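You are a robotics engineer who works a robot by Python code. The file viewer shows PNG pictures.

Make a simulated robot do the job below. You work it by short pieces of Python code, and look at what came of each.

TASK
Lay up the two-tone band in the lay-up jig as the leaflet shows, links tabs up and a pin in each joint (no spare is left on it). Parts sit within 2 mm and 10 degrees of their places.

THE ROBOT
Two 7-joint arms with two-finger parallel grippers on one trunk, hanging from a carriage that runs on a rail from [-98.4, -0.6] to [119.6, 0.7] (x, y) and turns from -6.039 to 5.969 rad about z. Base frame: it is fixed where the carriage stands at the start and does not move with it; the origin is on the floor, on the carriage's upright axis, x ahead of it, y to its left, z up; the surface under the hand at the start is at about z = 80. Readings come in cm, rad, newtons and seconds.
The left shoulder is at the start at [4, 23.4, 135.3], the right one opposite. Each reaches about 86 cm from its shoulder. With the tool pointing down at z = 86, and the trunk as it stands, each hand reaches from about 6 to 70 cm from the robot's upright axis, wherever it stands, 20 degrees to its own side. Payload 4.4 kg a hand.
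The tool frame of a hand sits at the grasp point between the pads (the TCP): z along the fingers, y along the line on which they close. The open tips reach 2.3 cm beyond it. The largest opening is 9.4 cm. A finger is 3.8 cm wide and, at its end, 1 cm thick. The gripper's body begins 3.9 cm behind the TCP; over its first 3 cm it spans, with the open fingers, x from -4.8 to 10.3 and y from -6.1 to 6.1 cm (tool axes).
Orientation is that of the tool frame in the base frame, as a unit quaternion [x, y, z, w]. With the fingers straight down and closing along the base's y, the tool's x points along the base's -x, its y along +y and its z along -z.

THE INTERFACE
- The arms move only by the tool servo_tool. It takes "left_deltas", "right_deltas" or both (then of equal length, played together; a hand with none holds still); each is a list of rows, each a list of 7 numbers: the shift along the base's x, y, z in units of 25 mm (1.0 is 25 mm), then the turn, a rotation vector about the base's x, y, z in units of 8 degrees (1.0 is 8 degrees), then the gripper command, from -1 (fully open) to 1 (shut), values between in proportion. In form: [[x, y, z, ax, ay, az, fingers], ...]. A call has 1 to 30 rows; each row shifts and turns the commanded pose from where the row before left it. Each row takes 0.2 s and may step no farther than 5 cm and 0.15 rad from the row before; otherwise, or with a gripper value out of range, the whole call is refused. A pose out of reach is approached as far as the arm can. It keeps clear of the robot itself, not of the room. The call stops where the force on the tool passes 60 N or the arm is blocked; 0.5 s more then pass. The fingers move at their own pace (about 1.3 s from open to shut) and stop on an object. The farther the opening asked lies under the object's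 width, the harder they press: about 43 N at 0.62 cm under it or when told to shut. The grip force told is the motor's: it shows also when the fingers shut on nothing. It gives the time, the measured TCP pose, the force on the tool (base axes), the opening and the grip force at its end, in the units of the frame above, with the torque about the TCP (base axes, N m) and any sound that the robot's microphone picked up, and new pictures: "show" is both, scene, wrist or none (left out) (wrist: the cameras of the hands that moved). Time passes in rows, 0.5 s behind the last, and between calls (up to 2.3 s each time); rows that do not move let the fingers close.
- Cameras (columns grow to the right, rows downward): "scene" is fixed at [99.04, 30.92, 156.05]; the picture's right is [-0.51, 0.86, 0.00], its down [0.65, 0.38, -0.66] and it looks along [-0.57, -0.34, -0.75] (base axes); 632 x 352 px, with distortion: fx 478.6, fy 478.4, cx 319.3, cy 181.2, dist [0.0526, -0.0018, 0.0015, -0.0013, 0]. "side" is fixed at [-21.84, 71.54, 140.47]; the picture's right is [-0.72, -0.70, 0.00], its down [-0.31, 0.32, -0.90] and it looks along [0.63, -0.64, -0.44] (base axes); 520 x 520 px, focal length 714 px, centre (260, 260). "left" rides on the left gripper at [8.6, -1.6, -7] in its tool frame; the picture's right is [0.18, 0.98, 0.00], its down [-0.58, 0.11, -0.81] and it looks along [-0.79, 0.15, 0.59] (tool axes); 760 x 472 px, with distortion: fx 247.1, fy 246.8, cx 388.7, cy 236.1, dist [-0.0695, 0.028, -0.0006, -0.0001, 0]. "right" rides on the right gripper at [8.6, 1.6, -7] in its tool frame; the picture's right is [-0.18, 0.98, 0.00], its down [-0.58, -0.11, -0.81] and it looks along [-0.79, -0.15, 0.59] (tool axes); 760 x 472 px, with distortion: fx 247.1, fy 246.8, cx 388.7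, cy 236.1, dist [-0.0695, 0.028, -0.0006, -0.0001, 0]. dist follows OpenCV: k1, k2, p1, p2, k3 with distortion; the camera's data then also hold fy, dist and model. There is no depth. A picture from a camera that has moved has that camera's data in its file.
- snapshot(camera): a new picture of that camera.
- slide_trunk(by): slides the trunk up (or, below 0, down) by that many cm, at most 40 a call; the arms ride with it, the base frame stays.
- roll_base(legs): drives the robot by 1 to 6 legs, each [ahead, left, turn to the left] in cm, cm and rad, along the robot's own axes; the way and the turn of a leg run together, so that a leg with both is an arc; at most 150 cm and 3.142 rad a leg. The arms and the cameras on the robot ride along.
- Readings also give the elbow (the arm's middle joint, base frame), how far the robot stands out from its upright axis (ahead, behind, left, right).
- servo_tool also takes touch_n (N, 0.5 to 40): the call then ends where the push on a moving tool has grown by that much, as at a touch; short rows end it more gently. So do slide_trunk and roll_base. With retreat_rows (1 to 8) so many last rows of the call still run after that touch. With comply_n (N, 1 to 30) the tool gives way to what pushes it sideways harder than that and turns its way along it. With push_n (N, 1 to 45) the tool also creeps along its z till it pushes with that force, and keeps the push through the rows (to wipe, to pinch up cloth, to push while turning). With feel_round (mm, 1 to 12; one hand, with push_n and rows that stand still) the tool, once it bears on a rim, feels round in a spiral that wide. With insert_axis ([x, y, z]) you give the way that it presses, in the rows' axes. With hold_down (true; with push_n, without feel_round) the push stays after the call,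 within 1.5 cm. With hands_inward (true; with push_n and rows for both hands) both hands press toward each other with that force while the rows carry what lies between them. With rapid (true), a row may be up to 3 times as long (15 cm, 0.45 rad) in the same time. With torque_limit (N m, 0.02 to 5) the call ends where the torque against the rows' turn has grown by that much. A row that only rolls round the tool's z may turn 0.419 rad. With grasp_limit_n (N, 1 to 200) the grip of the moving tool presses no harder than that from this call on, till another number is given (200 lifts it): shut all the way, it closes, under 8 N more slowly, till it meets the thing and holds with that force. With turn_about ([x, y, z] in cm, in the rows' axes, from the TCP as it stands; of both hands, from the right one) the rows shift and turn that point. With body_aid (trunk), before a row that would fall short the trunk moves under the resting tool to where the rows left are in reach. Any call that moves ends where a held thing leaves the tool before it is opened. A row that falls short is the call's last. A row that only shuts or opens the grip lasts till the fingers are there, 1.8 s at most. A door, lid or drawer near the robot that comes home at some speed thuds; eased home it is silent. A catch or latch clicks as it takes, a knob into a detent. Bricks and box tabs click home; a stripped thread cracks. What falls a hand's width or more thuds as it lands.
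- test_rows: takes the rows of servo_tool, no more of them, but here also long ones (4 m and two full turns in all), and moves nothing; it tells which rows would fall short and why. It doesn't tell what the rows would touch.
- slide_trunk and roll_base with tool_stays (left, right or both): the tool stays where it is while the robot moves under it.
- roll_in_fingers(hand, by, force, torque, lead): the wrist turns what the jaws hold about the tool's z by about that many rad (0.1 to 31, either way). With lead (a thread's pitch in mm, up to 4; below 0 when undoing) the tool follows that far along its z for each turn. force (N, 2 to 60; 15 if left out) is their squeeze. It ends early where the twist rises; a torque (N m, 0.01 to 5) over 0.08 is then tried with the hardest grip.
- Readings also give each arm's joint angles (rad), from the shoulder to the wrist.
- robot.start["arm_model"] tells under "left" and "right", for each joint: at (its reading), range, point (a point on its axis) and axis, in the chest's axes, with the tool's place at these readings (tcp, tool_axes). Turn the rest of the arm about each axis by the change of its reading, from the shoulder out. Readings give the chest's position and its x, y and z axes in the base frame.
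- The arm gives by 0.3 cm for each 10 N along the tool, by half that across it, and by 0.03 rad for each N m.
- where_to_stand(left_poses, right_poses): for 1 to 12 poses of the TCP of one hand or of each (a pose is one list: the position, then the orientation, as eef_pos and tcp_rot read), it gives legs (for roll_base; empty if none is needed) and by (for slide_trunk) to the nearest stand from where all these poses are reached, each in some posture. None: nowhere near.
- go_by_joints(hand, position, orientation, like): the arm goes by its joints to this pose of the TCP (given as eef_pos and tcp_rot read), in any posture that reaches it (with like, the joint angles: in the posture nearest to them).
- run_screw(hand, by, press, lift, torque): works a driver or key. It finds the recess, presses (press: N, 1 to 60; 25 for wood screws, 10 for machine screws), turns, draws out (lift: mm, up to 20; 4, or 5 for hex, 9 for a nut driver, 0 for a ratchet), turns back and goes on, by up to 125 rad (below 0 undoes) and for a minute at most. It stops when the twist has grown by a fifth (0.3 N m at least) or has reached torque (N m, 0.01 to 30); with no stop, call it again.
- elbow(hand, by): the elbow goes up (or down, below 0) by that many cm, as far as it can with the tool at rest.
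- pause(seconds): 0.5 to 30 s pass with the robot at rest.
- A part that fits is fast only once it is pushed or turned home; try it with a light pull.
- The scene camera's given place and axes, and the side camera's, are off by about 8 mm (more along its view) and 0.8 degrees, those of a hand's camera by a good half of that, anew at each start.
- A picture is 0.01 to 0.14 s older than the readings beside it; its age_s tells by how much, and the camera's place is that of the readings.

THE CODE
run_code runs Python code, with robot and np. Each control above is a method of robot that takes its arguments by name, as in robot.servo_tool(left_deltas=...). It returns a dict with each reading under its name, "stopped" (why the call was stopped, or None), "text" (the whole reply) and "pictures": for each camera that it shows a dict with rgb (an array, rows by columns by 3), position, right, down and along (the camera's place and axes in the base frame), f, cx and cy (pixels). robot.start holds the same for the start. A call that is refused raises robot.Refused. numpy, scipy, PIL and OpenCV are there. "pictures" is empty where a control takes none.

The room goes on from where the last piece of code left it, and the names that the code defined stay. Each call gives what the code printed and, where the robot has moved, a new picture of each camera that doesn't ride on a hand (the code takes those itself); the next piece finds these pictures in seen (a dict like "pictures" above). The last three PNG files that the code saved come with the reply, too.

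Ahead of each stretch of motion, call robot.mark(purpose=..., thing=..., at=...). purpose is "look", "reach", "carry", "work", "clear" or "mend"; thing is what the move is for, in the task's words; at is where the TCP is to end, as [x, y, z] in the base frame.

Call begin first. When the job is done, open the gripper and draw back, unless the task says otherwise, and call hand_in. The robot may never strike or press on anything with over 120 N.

Request:
begin()

```text
The code runs in /workdir/runs/start0.
t: 0.0
left_eef_pos: [46.1, 17.54, 113.17]
left_tcp_rot: [-0.001, 1.0, -0.001, 0.001]
left_ft_force: [0.0, -1.1, 0.1]
left_ft_torque: [0.0, 0.01, 0.0]
left_width: 9.4
left_grasp_force: 0.0
left_joint angles: [0.89, 0.616, -0.866, 2.014, 1.152, -2.011, 1.107]
left_elbow: [30.43, 43.04, 116.67]
right_eef_pos: [57.59, -28.86, 111.56]
right_tcp_rot: [-0.001, 1.0, -0.001, 0.0]
right_ft_force: [-0.1, -0.8, 0.2]
right_ft_torque: [-0.01, 0.03, -0.02]
right_width: 9.4
right_grasp_force: 0.0
right_joint angles: [0.922, -0.407, 0.728, 1.553, -0.899, -2.011, -0.73]
right_elbow: [33.43, -10.87, 115.56]
trunk travel left (down, up): [-49.0, 28.0]
robot x, y, heading: [0.06, -0.17, -0.0]
stands out: [63.2, 9.4, 51.2, 35.0]
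chest position: [-0.03, -0.15, 135.31]
chest axes: [[1.0, 0.0, 0.0], [0.0, 1.0, 0.0], [0.0, 0.0, 1.0]]
at 0 s; pictures: scene, side
```

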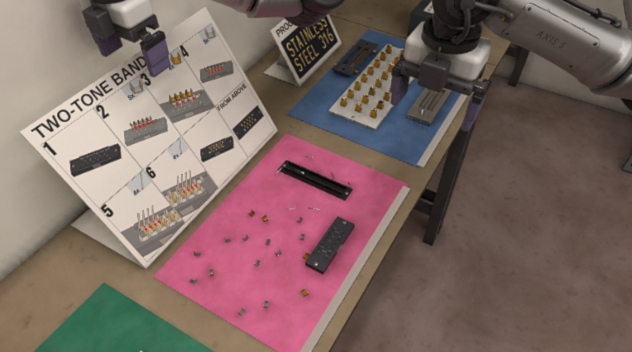

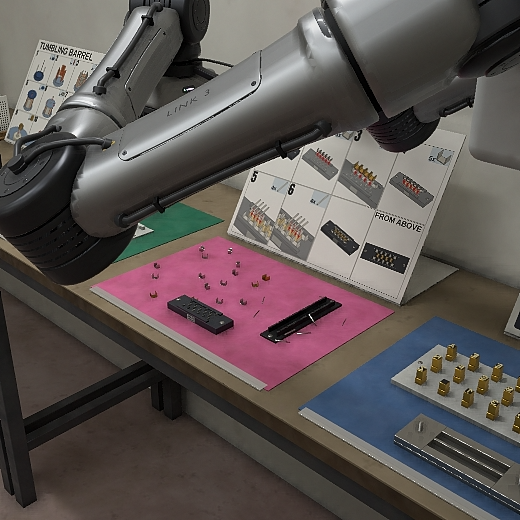

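```python
from PIL import Image
import cv2, json
print(robot.start.keys())
print(robot.start['text'])
print(robot.start['arm_model'])
P={}
for c in ['scene','side','left','right']:
    r=robot.snapshot(camera=c)
    p=r['pictures'][c]
    P[c]=p
    print(c,{k:v for k,v in p.items() if k!='rgb'})
def save(p,name,crop=None,s=1):
    im=p['rgb'] if isinstance(p,dict) else p
    if crop: im=im[crop[1]:crop[3],crop[0]:crop[2]]
    if s!=1: im=cv2.resize(im,None,fx=s,fy=s,interpolation=cv2.INTER_CUBIC)
    Image.fromarray(im).save(name)
save(P['left'],'l.png',s=2);save(P['right'],'r.png',s=2);save(P['scene'],'s.png',s=3)
```

```text
dict_keys(['stopped', 'text', 't', 'left_eef_pos', 'left_tcp_rot', 'left_ft_force', 'left_ft_torque', 'left_width', 'left_grasp_force', 'left_joint angles', 'left_elbow', 'right_eef_pos', 'right_tcp_rot', 'right_ft_force', 'right_ft_torque', 'right_width', 'right_grasp_force', 'right_joint angles', 'right_elbow', 'trunk travel left (down, up)', 'robot x, y, heading', 'stands out', 'chest position', 'chest axes', 'pictures', 'arm_model'])
t: 0.0
left_eef_pos: [46.1, 17.54, 113.17]
left_tcp_rot: [-0.001, 1.0, -0.001, 0.001]
left_ft_force: [0.0, -1.1, 0.1]
left_ft_torque: [0.0, 0.01, 0.0]
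left_width: 9.4
left_grasp_force: 0.0
left_joint angles: [0.89, 0.616, -0.866, 2.014, 1.152, -2.011, 1.107]
left_elbow: [30.43, 43.04, 116.67]
right_eef_pos: [57.59, -28.86, 111.56]
right_tcp_rot: [-0.001, 1.0, -0.001, 0.0]
right_ft_force: [-0.1, -0.8, 0.2]
right_ft_torque: [-0.01, 0.03, -0.02]
right_width: 9.4
right_grasp_force: 0.0
right_joint angles: [0.922, -0.407, 0.728, 1.553, -0.899, -2.011, -0.73]
right_elbow: [33.43, -10.87, 115.56]
trunk travel left (down, up): [-49.0, 28.0]
robot x, y, heading: [0.06, -0.17, -0.0]
stands out: [63.2, 9.4, 51.2, 35.0]
chest position: [-0.03, -0.15, 135.31]
chest axes: [[1.0, 0.0, 0.0], [0.0, 1.0, 0.0], [0.0, 0.0, 1.0]]
{'left': {'at': [0.88959, 0.6154, -0.86586, 2.01376, 1.15244, -2.0101, 1.10671], 'range': [[-1.15192, 2.96706], [-0.40143, 2.56563], [-2.56563, 2.56563], [0.03491, 2.51327], [-2.86234, 2.86234], [-2.00713, 2.00713], [-3.00197, 3.00197]], 'point': [[4.0, 16.14, 0.0], [4.0, 23.44, 0.0], [11.13, 29.92, -5.77], [30.1, 43.11, -18.55], [37.12, 35.48, -15.27], [46.09, 17.56, -5.86], [46.09, 17.57, -11.36]], 'axis': [[0.0, -1.0, 0.0], [0.6297, 0.0, 0.7768], [-0.6343, -0.5773, 0.5142], [-0.1891, -0.529, -0.8273], [-0.4054, 0.8094, -0.4249], [-0.8941, -0.4479, -0.0002], [0.0, -0.0004, 1.0]], 'slides': [False, False, False, False, False, False, False], 'tcp': [46.09, 17.57, -22.06], 'tool_axes': [[-1.0, -0.0003, 0.0], [-0.0003, 1.0, 0.0004], [0.0, 0.0004, -1.0]]}, 'right': {'at': [0.92153, -0.40666, 0.72815, 1.55247, -0.8985, -2.0101, -0.73025], 'range': [[-1.15192, 2.96706], [-0.40143, 2.56563], [-2.56563, 2.56563], [0.03491, 2.51327], [-2.86234, 2.86234], [-2.00713, 2.00713], [-3.00197, 3.00197]], 'point': [[4.0, -16.14, 0.0], [4.0, -23.43, 0.0], [12.22, -18.99, -6.24], [33.46, -10.53, -19.43], [42.74, -15.55, -16.77], [57.66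, -28.92, -7.35], [57.66, -28.91, -12.85]], 'axis': [[0.0, -1.0, 0.0], [-0.6046, 0.0, -0.7965], [0.7316, 0.3955, -0.5553], [-0.1672, -0.6856, -0.7085], [0.6742, -0.6038, 0.4252], [-0.6669, -0.7451, -0.0006], [0.0004, 0.0005, -1.0]], 'slides': [False, False, False, False, False, False, False], 'tcp': [57.67, -28.91, -23.55], 'tool_axes': [[-1.0, -0.0001, -0.0004], [-0.0001, 1.0, 0.0005], [0.0004, 0.0005, -1.0]]}}
scene {'position': array([ 99.04,  30.92, 156.05]), 'right': array([-0.5094,  0.8605,  0.    ]), 'down': array([ 0.6464,  0.3826, -0.6602]), 'along': array([-0.5681, -0.3363, -0.7511]), 'f': 478.6, 'cx': 319.3, 'cy': 181.2, 'fy': 478.4, 'dist': array([ 0.0526, -0.0018,  0.0015, -0.0013,  0.    ]), 'model': 'radial', 'age_s': 0.111}
side {'position': array([-21.84,  71.54, 140.47]), 'right': array([-0.7152, -0.699 ,  0.    ]), 'down': array([-0.3087,  0.3158, -0.8972]), 'along': array([ 0.6271, -0.6416, -0.4416]), 'f': 714.3, 'cx': 260.0, 'cy': 260.0, 'age_s': 0.1}
left {'position': array([ 37.46,  15.99, 120.4 ]), 'right': array([-1.849e-01,  9.828e-01, -8.000e-04]), 'down': array([0.5806, 0.1099, 0.8068]), 'along': array([ 0.7929,  0.1487, -0.5909]), 'f': 247.1, 'cx': 388.7, 'cy': 236.1, 'fy': 246.8, 'dist': array([-0.0695,  0.028 , -0.0006, -0.0001,  0.    ]), 'model': 'radial', 'age_s': 0.13}
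right {'position': array([ 49.03, -27.15, 118.5 ]), 'right': array([1.816e-01, 9.833e-01, 1.000e-04]), 'down': array([ 0.581 , -0.1073,  0.8067]), 'along': array([ 0.7933, -0.1464, -0.5908]), 'f': 247.1, 'cx': 388.7, 'cy': 236.1, 'fy': 246.8, 'dist': array([-0.0695,  0.028 , -0.0006, -0.0001,  0.    ]), 'model': 'radial', 'age_s': 0.121}
at 0 s; pictures: l.png, r.png, s.png
```

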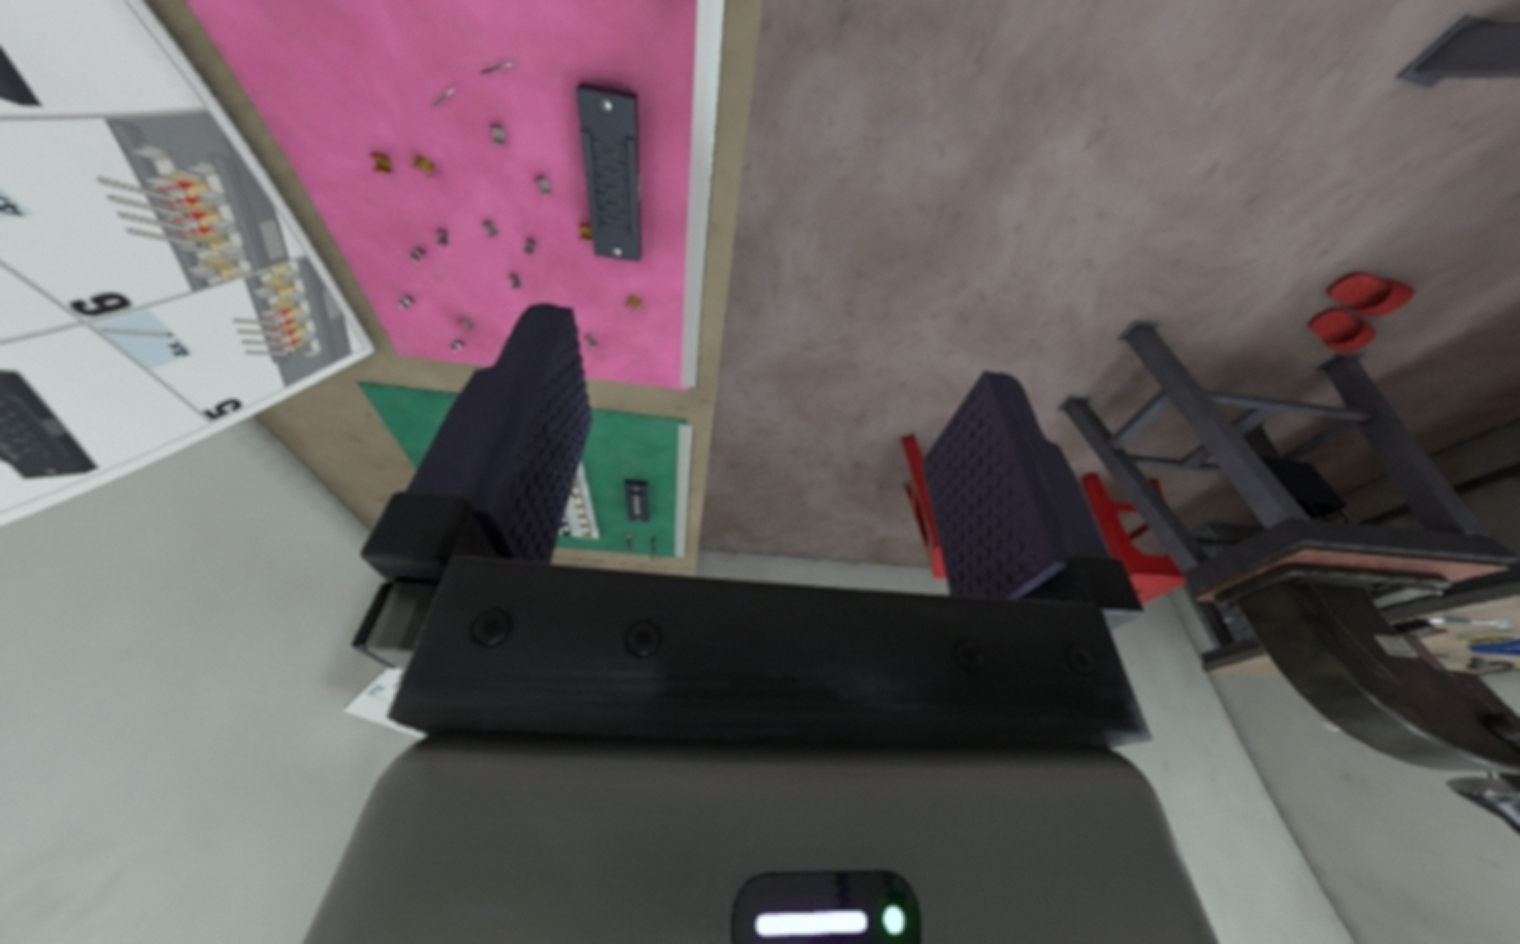

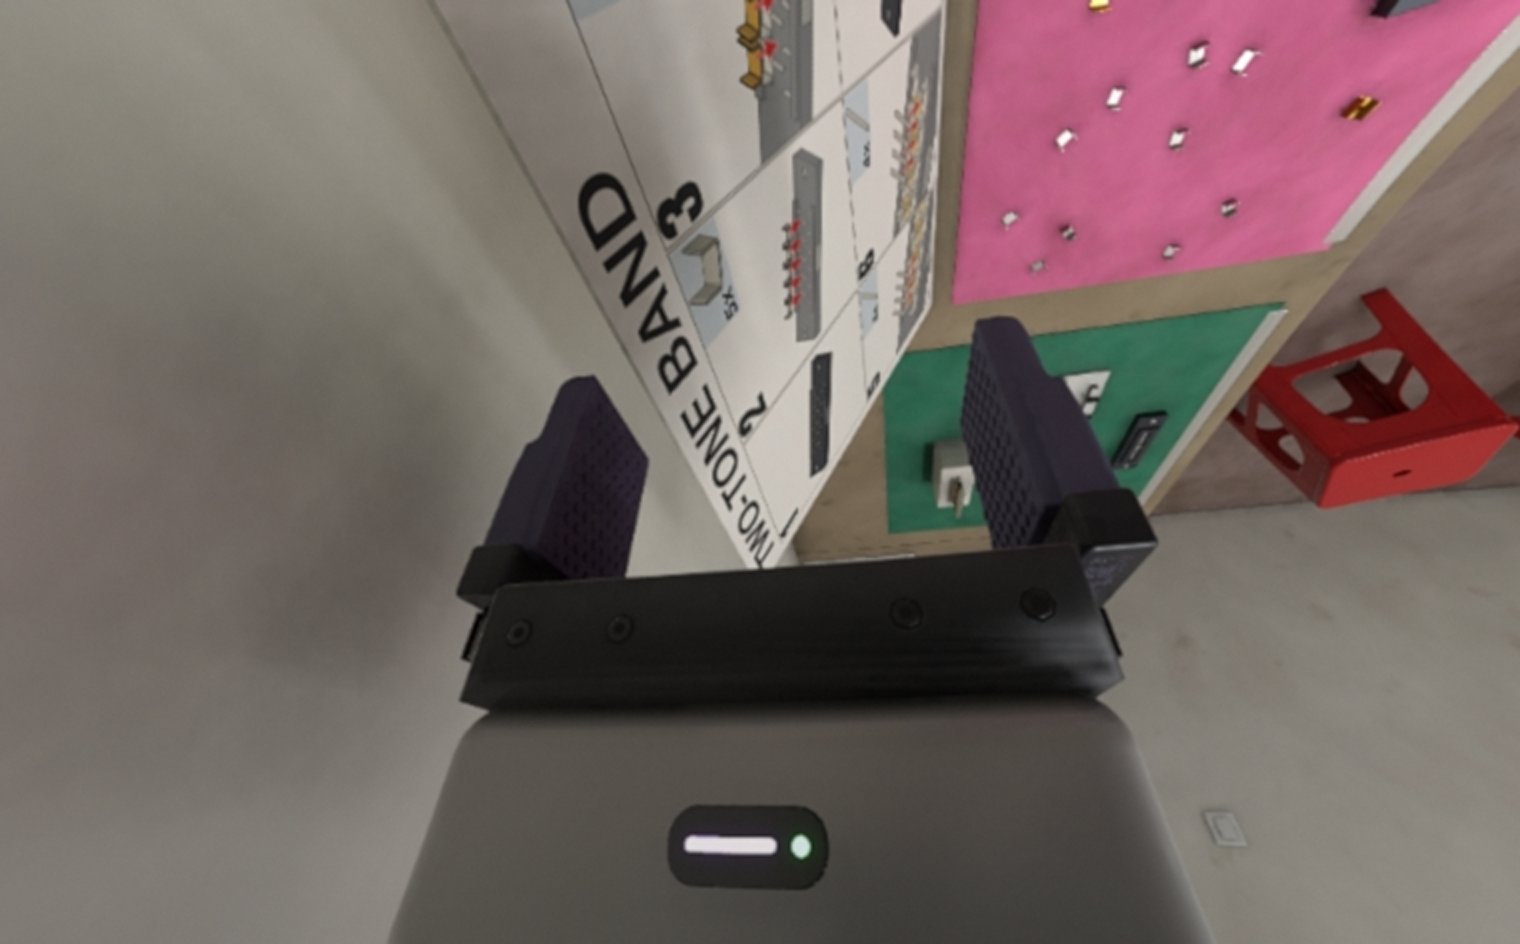

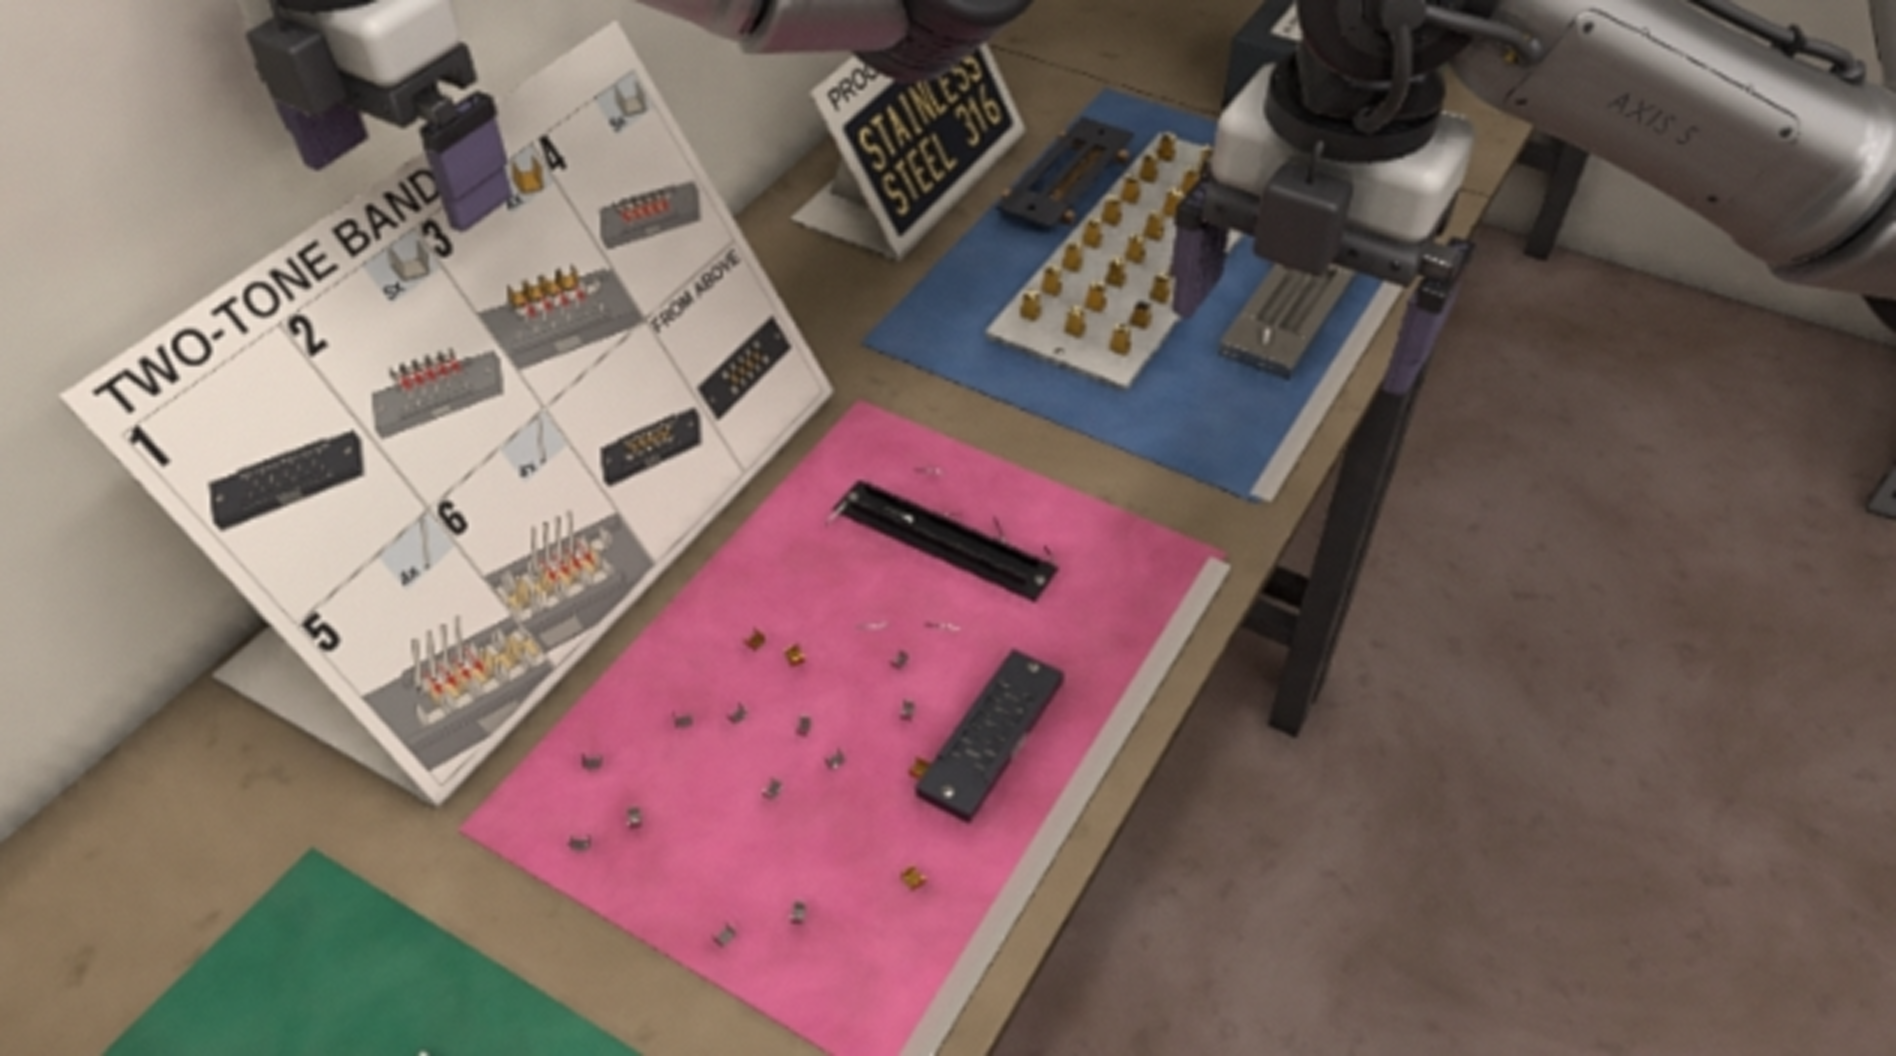

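```python
def cam(p):
    K=np.array([[p['f'],0,p['cx']],[0,p.get('fy',p['f']),p['cy']],[0,0,1]],float)
    D=np.array(p.get('dist',np.zeros(5)),float)
    R=np.array([p['right'],p['down'],p['along']],float)
    return K,D,R,np.array(p['position'],float)
def ray(p,uv):
    K,D,R,C=cam(p)
    uv=np.array(uv,float).reshape(-1,1,2)
    n=cv2.undistortPointsIter(uv,K,D,None,None,(cv2.TERM_CRITERIA_COUNT|cv2.TERM_CRITERIA_EPS,100,1e-10)).reshape(-1,2)
    d=np.c_[n,np.ones(len(n))]@R
    return C,d/np.linalg.norm(d,axis=1,keepdims=True)
def onz(p,uv,z):
    C,d=ray(p,uv); t=(z-C[2])/d[:,2]
    return C+d*t[:,None]
def proj(p,X):
    K,D,R,C=cam(p)
    X=np.array(X,float).reshape(-1,3)
    Xc=(X-C)@R.T
    x=Xc[:,0]/Xc[:,2];y=Xc[:,1]/Xc[:,2];r2=x*x+y*y
    k=1+D[0]*r2+D[1]*r2**2+D[4]*r2**3
    xd=x*k+2*D[2]*x*y+D[3]*(r2+2*x*x); yd=y*k+D[2]*(r2+2*y*y)+2*D[3]*x*y
    return np.c_[K[0,0]*xd+K[0,2],K[1,1]*yd+K[1,2]]
def tri(obs):
    A=np.zeros((3,3));b=np.zeros(3)
    for p,uv in obs:
        C,d=ray(p,uv);d=d[0];M=np.eye(3)-np.outer(d,d);A+=M;b+=M@C
    X=np.linalg.solve(A,b)
    return X,[np.round(proj(p,X)[0]-uv,2) for p,uv in obs]
def avg(c,n=12):
    ims=[]
    for i in range(n):
        p=robot.snapshot(camera=c)['pictures'][c]; ims.append(p['rgb'].astype(float))
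    q=dict(p);q['rgb']=np.clip(np.mean(ims,0)+.5,0,255).astype(np.uint8); q['sd']=np.std(ims,0).mean()
    return q
for c in P:
    P[c]=avg(c); print(c,P[c]['sd'])
save(P['scene'],'a.png',(10,0,290,280),5)
save(P['side'],'b.png',(220,120,480,320),6)
save(P['side'],'c.png',(80,220,420,400),5)
print(robot.snapshot(camera='side')['t'] if 't' in r else r.keys())
```

```text
scene 0.7165873105696293
side 0.7144485544100472
left 5.042501292432094
right 6.4874213975816
dict_keys(['stopped', 'text', 'taken', 'pictures'])
at 0 s; pictures: a.png, b.png, c.png
```

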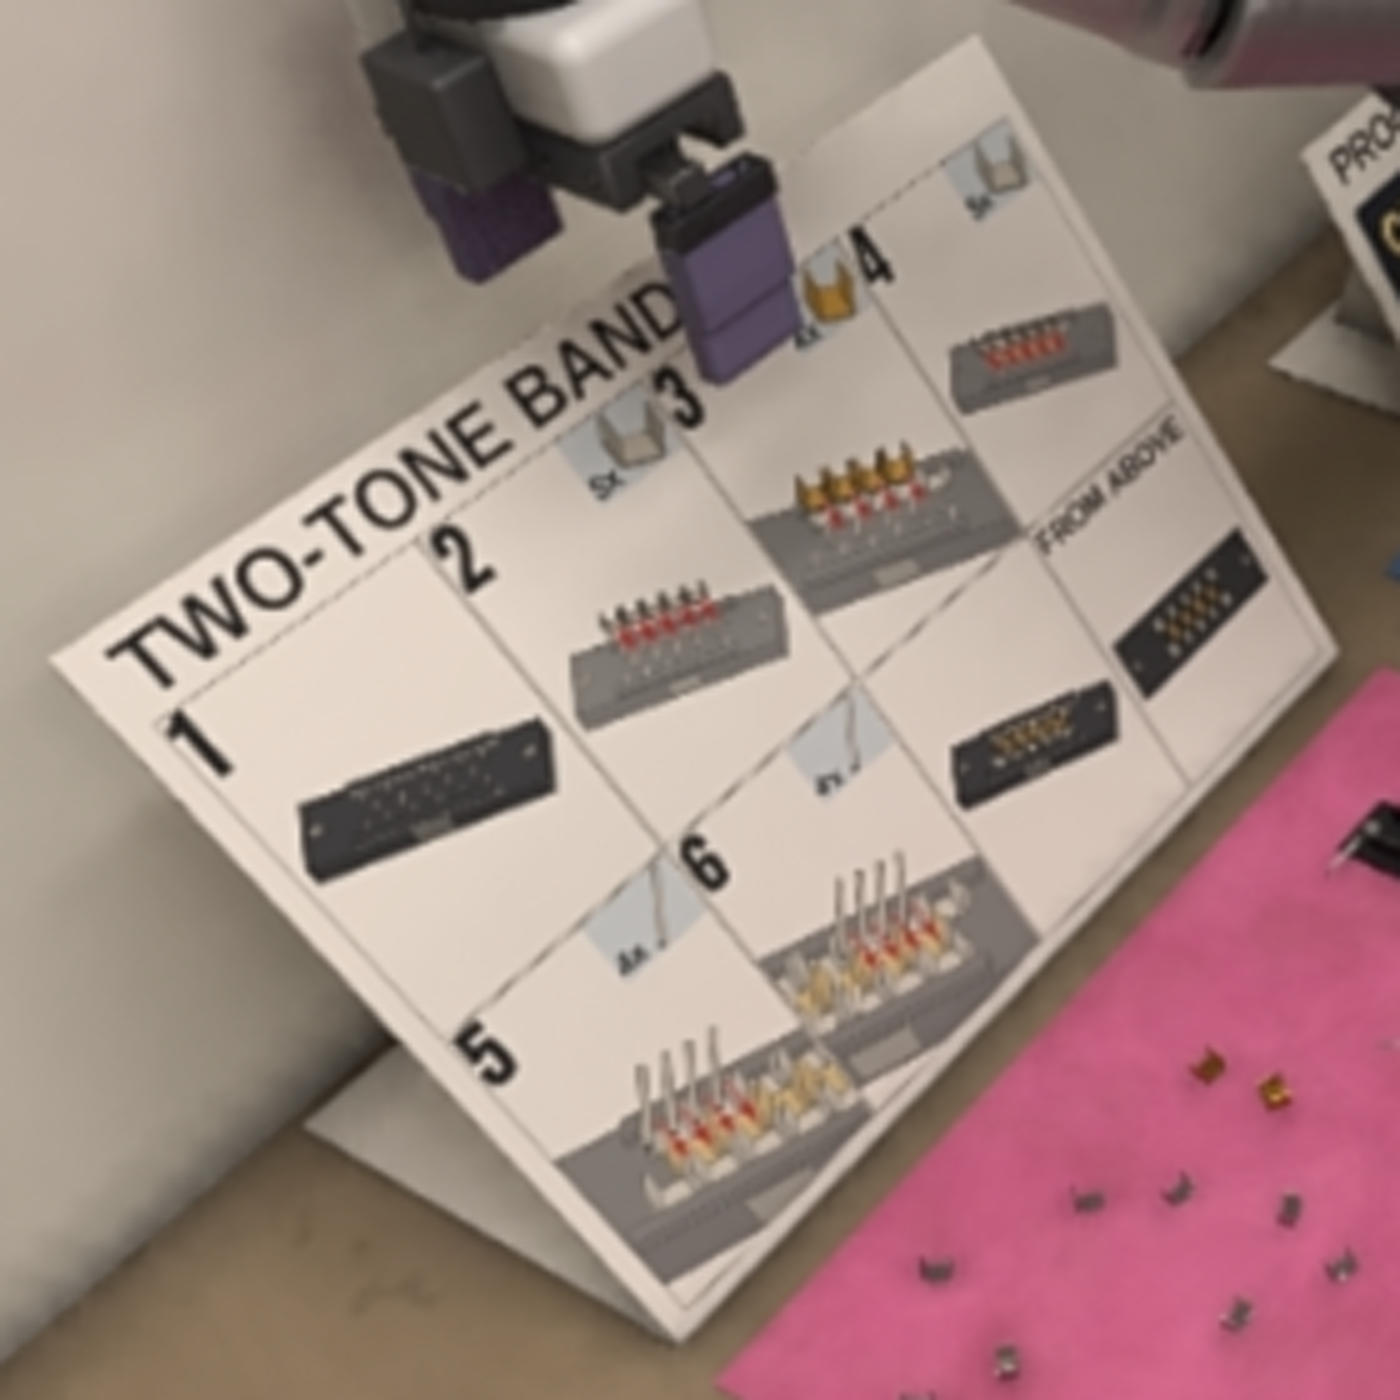

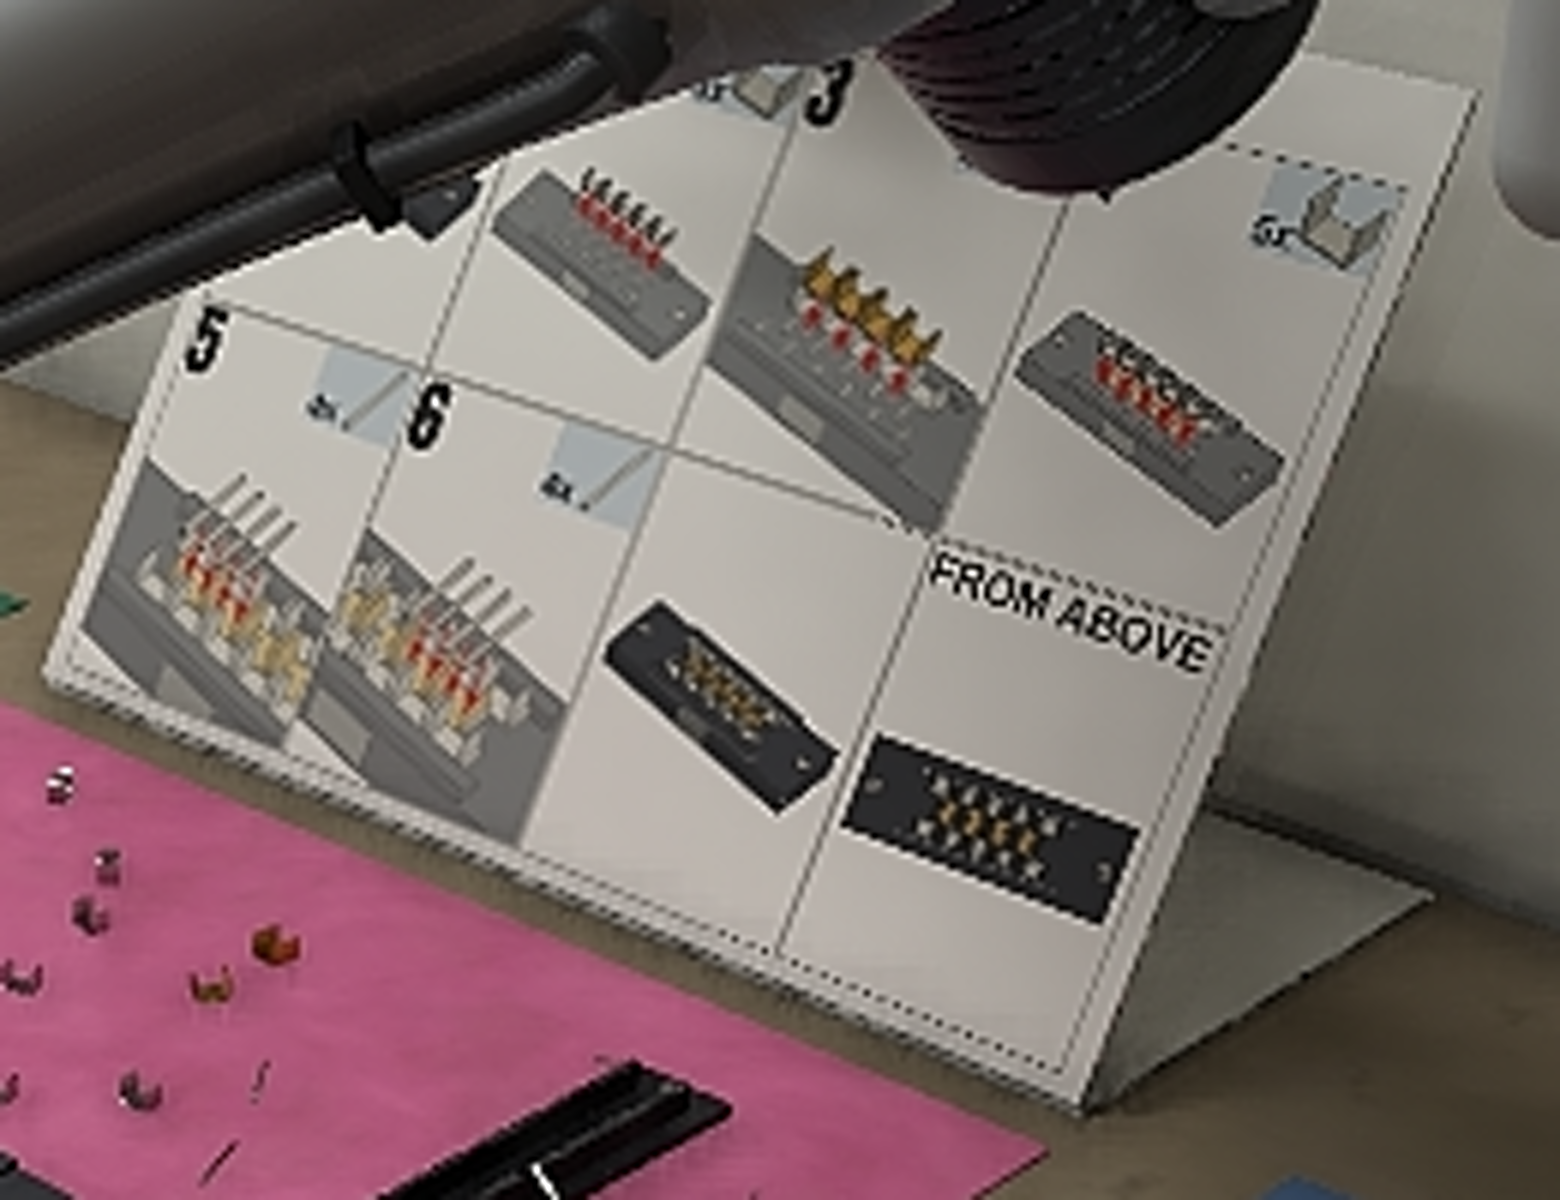

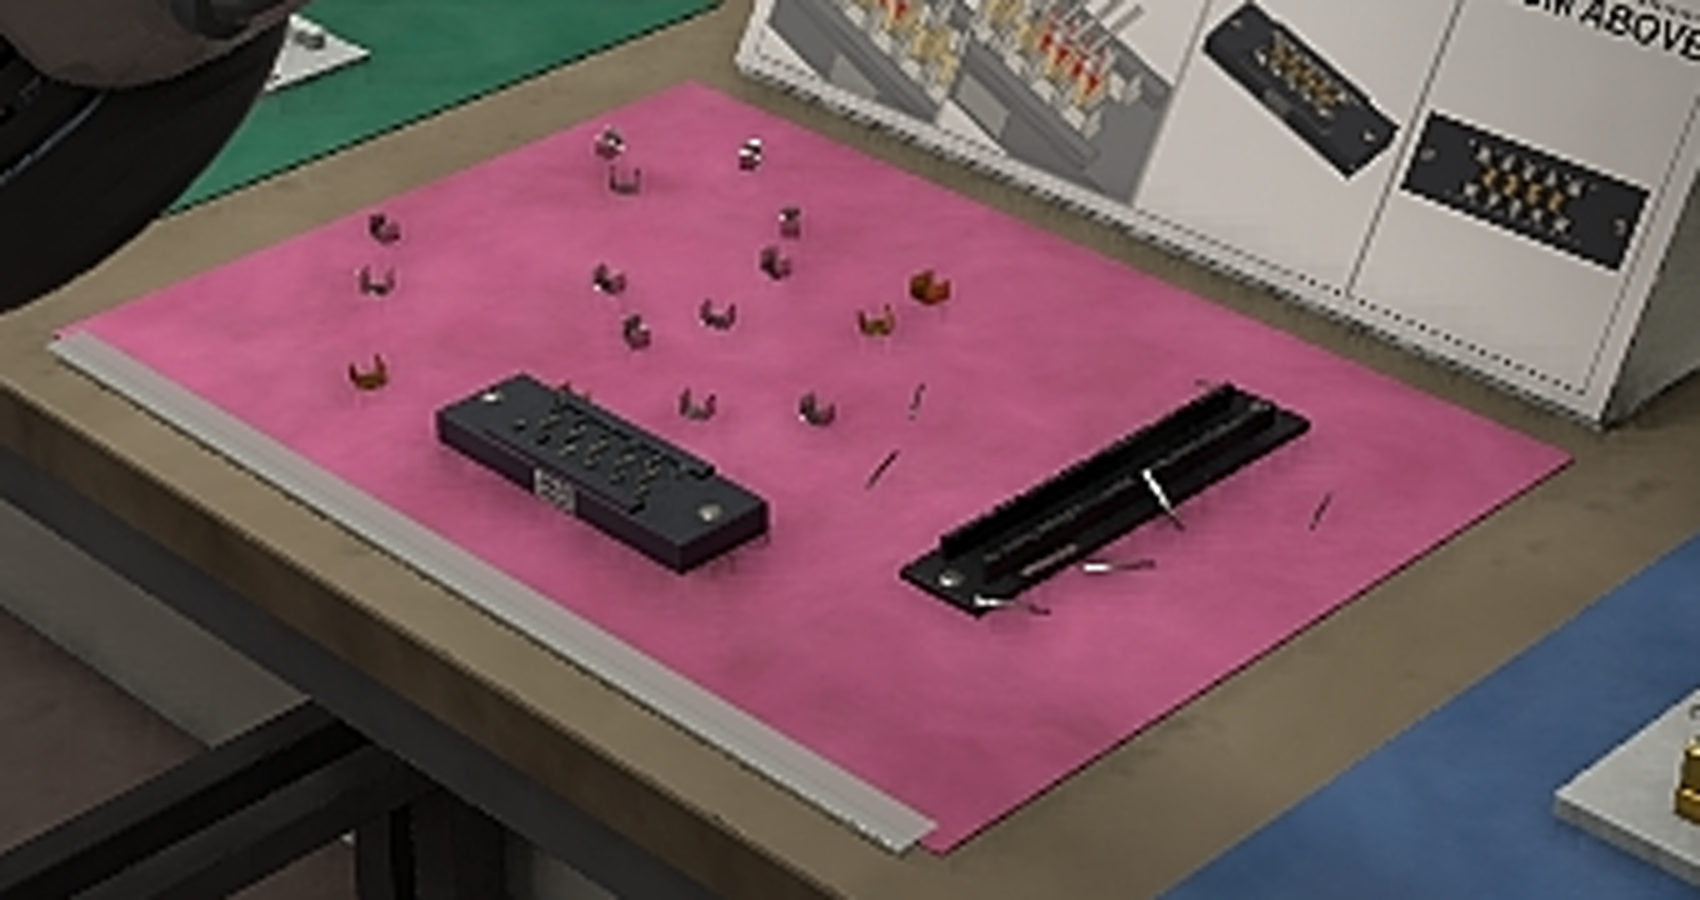

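```python
def ortho(p,x0,x1,y0,y1,z,s):
    # image: x to the right, y upward ; s px per cm
    xs=np.arange(x0,x1,1/s);ys=np.arange(y1,y0,-1/s)
    X,Y=np.meshgrid(xs,ys)
    uv=proj(p,np.c_[X.ravel(),Y.ravel(),np.full(X.size,z)]).astype(np.float32)
    im=cv2.remap(p['rgb'],uv[:,0].reshape(X.shape),uv[:,1].reshape(X.shape),cv2.INTER_CUBIC)
    return im
def grid(im,x0,x1,y0,y1,s,step=5):
    im=im.copy()
    for x in np.arange(np.ceil(x0/step)*step,x1,step):
        u=int(round((x-x0)*s)); cv2.line(im,(u,0),(u,12),(255,255,0),1); cv2.putText(im,'%g'%round(x,2),(u+2,24),0,0.45,(255,255,0),1)
    for y in np.arange(np.ceil(y0/step)*step,y1,step):
        v=int(round((y1-y)*s)); cv2.line(im,(0,v),(12,v),(255,255,0),1); cv2.putText(im,'%g'%round(y,2),(14,v+4),0,0.45,(255,255,0),1)
    return im
S,D_,L=P['scene'],P['side'],P['left']
sc=lambda u,v:np.array([u/3-1/3,v/3-1/3])
sd=lambda u,v:np.array([80+u/5-.4,220+v/5-.4])
lf=lambda u,v:np.array([u/2-.25,v/2-.25])
for n,o in dict(screw1=[(S,sc(1033,667)),(D_,sd(710,513)),(L,lf(608,105))],screw2=[(S,sc(948,792)),(D_,sd(491,397)),(L,lf(618,252))],
   matA=[(S,sc(860,402)),(D_,sd(1573,459))],matB=[(S,sc(461,830)),(D_,sd(693,81)),(L,lf(396,355))],matC=[(S,sc(1227,553)),(D_,sd(940,855))],
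   leafR=[(S,sc(832,394)),(D_,sd(1602,427))],leafL=[(S,sc(438,805)),(D_,sd(738,68)),(L,lf(372,350))],
   leafTR=[(S,sc(615,22)),(D_,np.array([220+1480/6-.4,120+92/6-.4]))],
   gold=[(S,sc(913,879)),(D_,sd(368,378)),(L,lf(633,301))]).items():
    print(n,tri(o))
for c in ['scene','side','left']:
    save(grid(ortho(P[c],15,75,-22,22,80,25),15,75,-22,22,25),c+'_o.png')
```

```text
screw1 (array([49.95142313,  7.09151069, 82.38624287]), [array([-1.08,  0.06]), array([-1.74, -1.  ]), array([ 0.27, -3.38])])
screw2 (array([60.49074076,  7.14774942, 82.4151379 ]), [array([-1. , -0.3]), array([-1.37, -0.83]), array([ 0.44, -1.86])])
matA (array([ 33.51861404, -16.66280078,  80.89876861]), [array([-0.09, -0.22]), array([-0.22,  0.25])])
matB (array([ 76.43654868, -16.58867196,  81.30187421]), [array([-1.17, -0.86]), array([-1.19, -0.96]), array([ 0.73, -1.82])])
matC (array([33.43315398, 13.58903001, 81.00598741]), [array([-0.22, -0.34]), array([-0.49,  0.37])])
leafR (array([ 33.94856353, -18.93612236,  81.00230504]), [array([-0.1 , -0.25]), array([-0.23,  0.27])])
leafL (array([ 75.97529577, -18.70957763,  81.43822912]), [array([-0.8 , -0.21]), array([-0.99, -1.38]), array([ 0.43, -2.04])])
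leafTR (array([ 33.90951678, -33.99767121, 107.02766703]), [array([-0.04, -0.19]), array([-0.09,  0.17])])
gold (array([65.88408255,  8.03109921, 81.37254417]), [array([-1.05, -0.36]), array([-0.75, -0.7 ]), array([ 0.81, -1.15])])
at 0 s; pictures: scene_o.png, side_o.png, left_o.png
```

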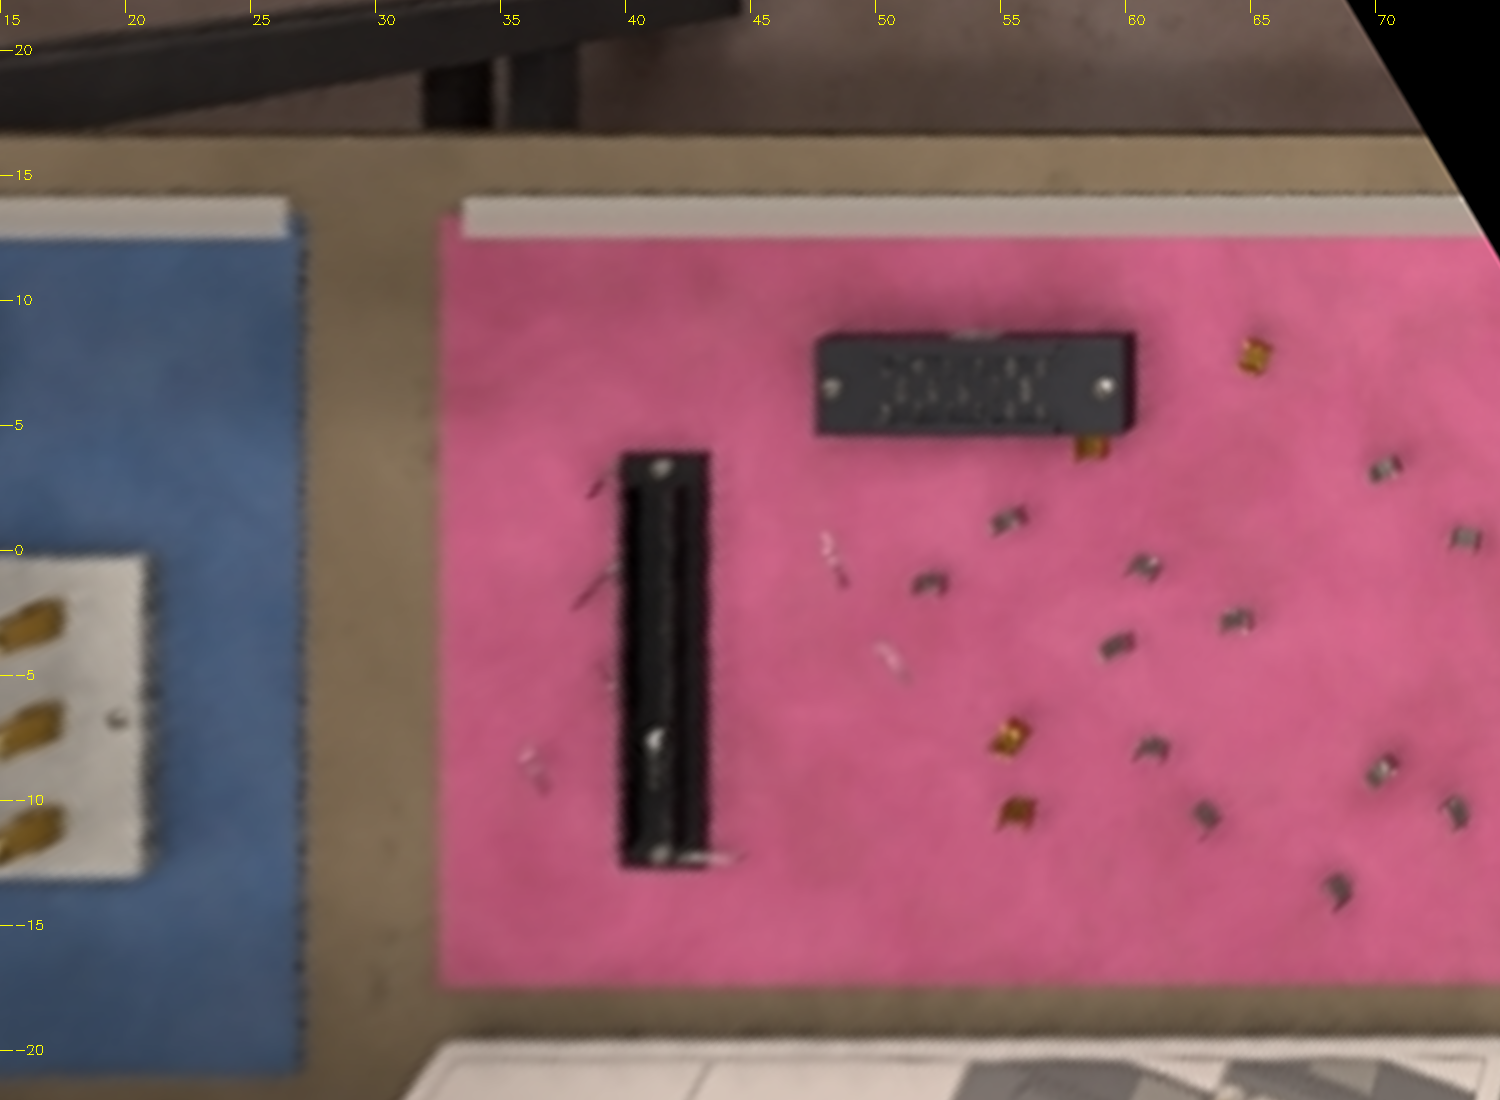

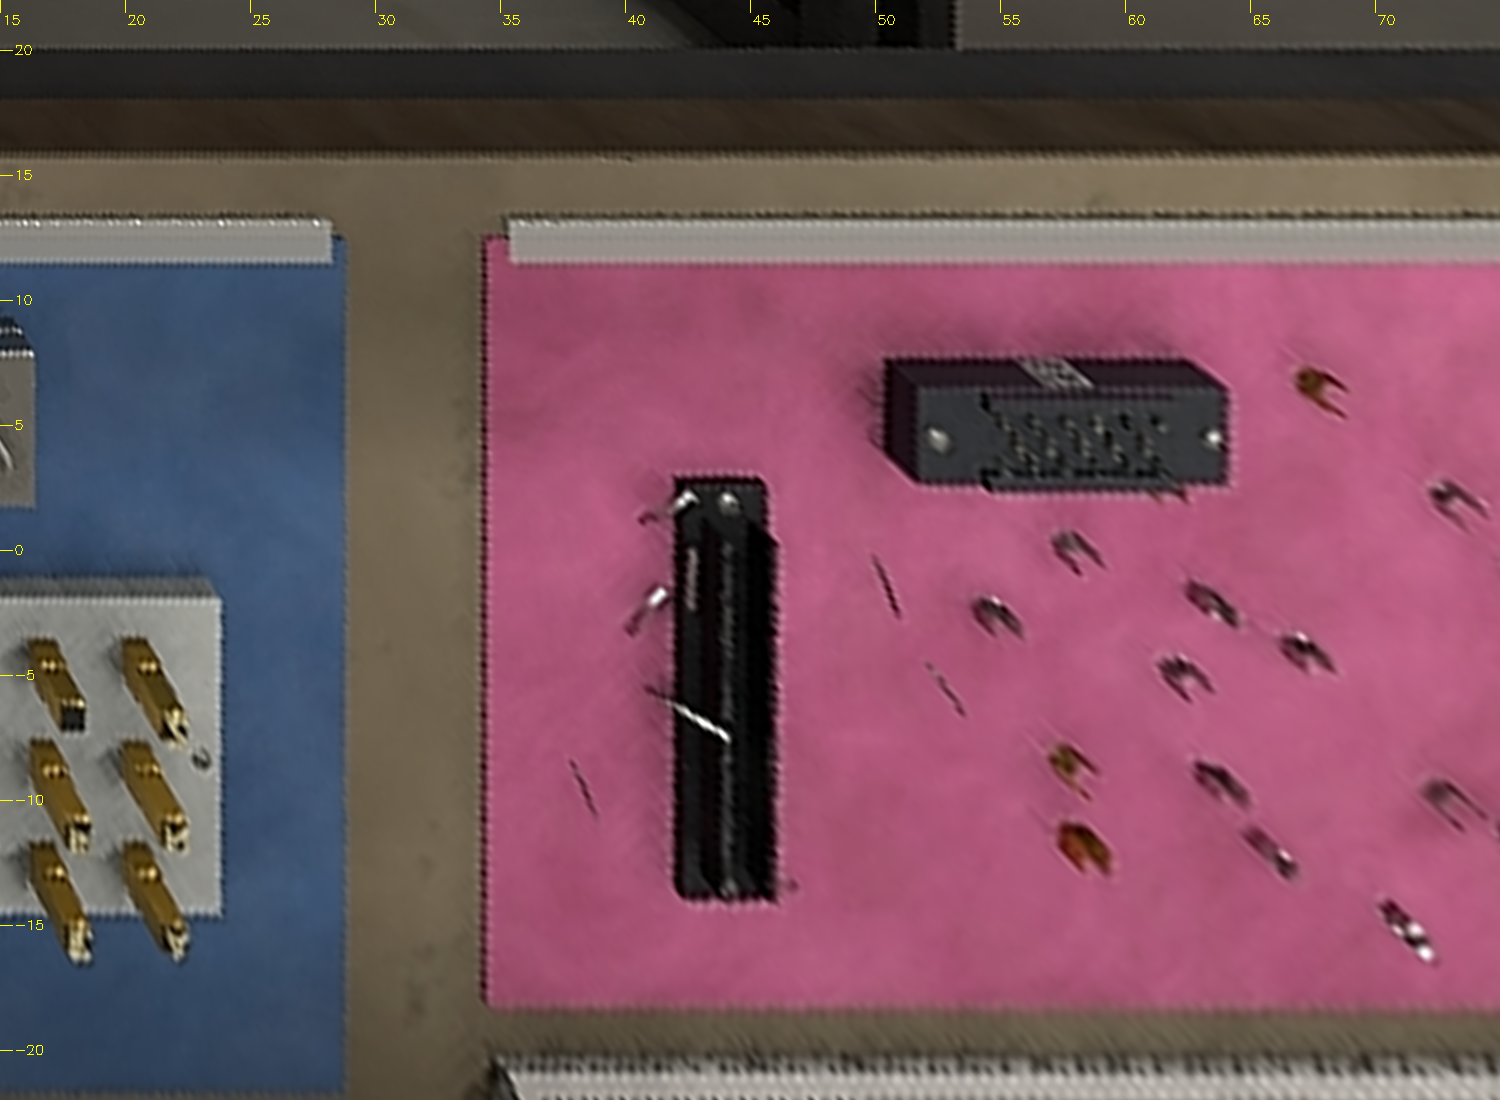

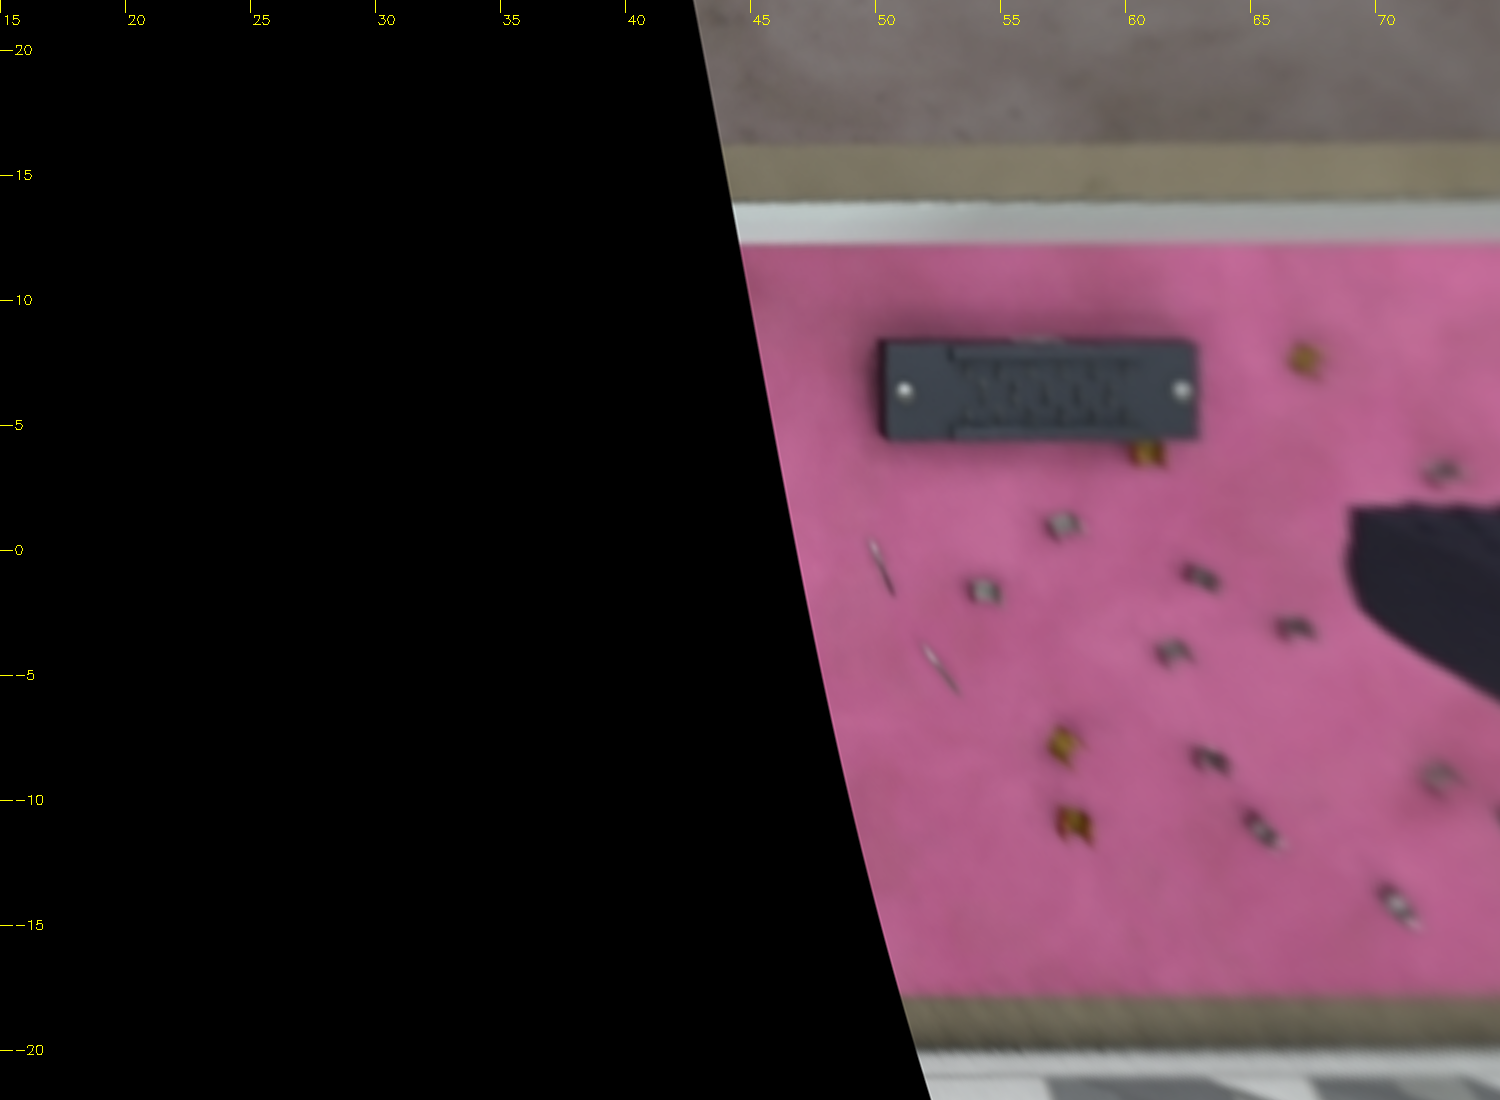

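```python
for c in ['left','right']:
    ims=[robot.snapshot(camera=c)['pictures'][c] for i in range(6)]
    print(c,[round(p['rgb'].mean(),2) for p in ims],[p['position'] for p in ims[:3]], np.abs(ims[0]['rgb'].astype(float)-ims[1]['rgb']).mean())
print(robot.snapshot(camera='right')['text'])
a=P['left']['rgb'][140:320,170:330];b=P['right']['rgb'][140:320,450:610]
save(np.hstack([a,b]),'a.png',s=5)
def plane(p,O,U,V,w,h,s):
    a,b=np.meshgrid(np.arange(0,w,1/s),np.arange(0,h,1/s))
    X=np.array(O)+a.ravel()[:,None]*np.array(U)+b.ravel()[:,None]*np.array(V)
    uv=proj(p,X).astype(np.float32)
    return cv2.remap(p['rgb'],uv[:,0].reshape(a.shape),uv[:,1].reshape(a.shape),cv2.INTER_CUBIC)
V=np.array([0,15.06,-26.03]);V/=np.linalg.norm(V)
save(plane(P['scene'],[76,-34,107.03],[-1,0,0],V,42.5,30.5,40),'b.png')
save(plane(P['side'],[76,-34,107.03],[-1,0,0],V,42.5,30.5,40),'c.png')
```

```text
left [np.float64(100.29), np.float64(96.03), np.float64(101.6), np.float64(103.44), np.float64(95.97), np.float64(102.89)] [array([ 37.46,  15.99, 120.4 ]), array([ 37.46,  15.99, 120.4 ]), array([ 37.46,  15.99, 120.4 ])] 4.27607047279215
right [np.float64(114.13), np.float64(111.0), np.float64(121.44), np.float64(114.72), np.float64(121.22), np.float64(102.1)] [array([ 49.03, -27.15, 118.5 ]), array([ 49.03, -27.15, 118.5 ]), array([ 49.03, -27.15, 118.5 ])] 3.1572201159678857
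taken
at 0 s; pictures: a.png, b.png, c.png
```

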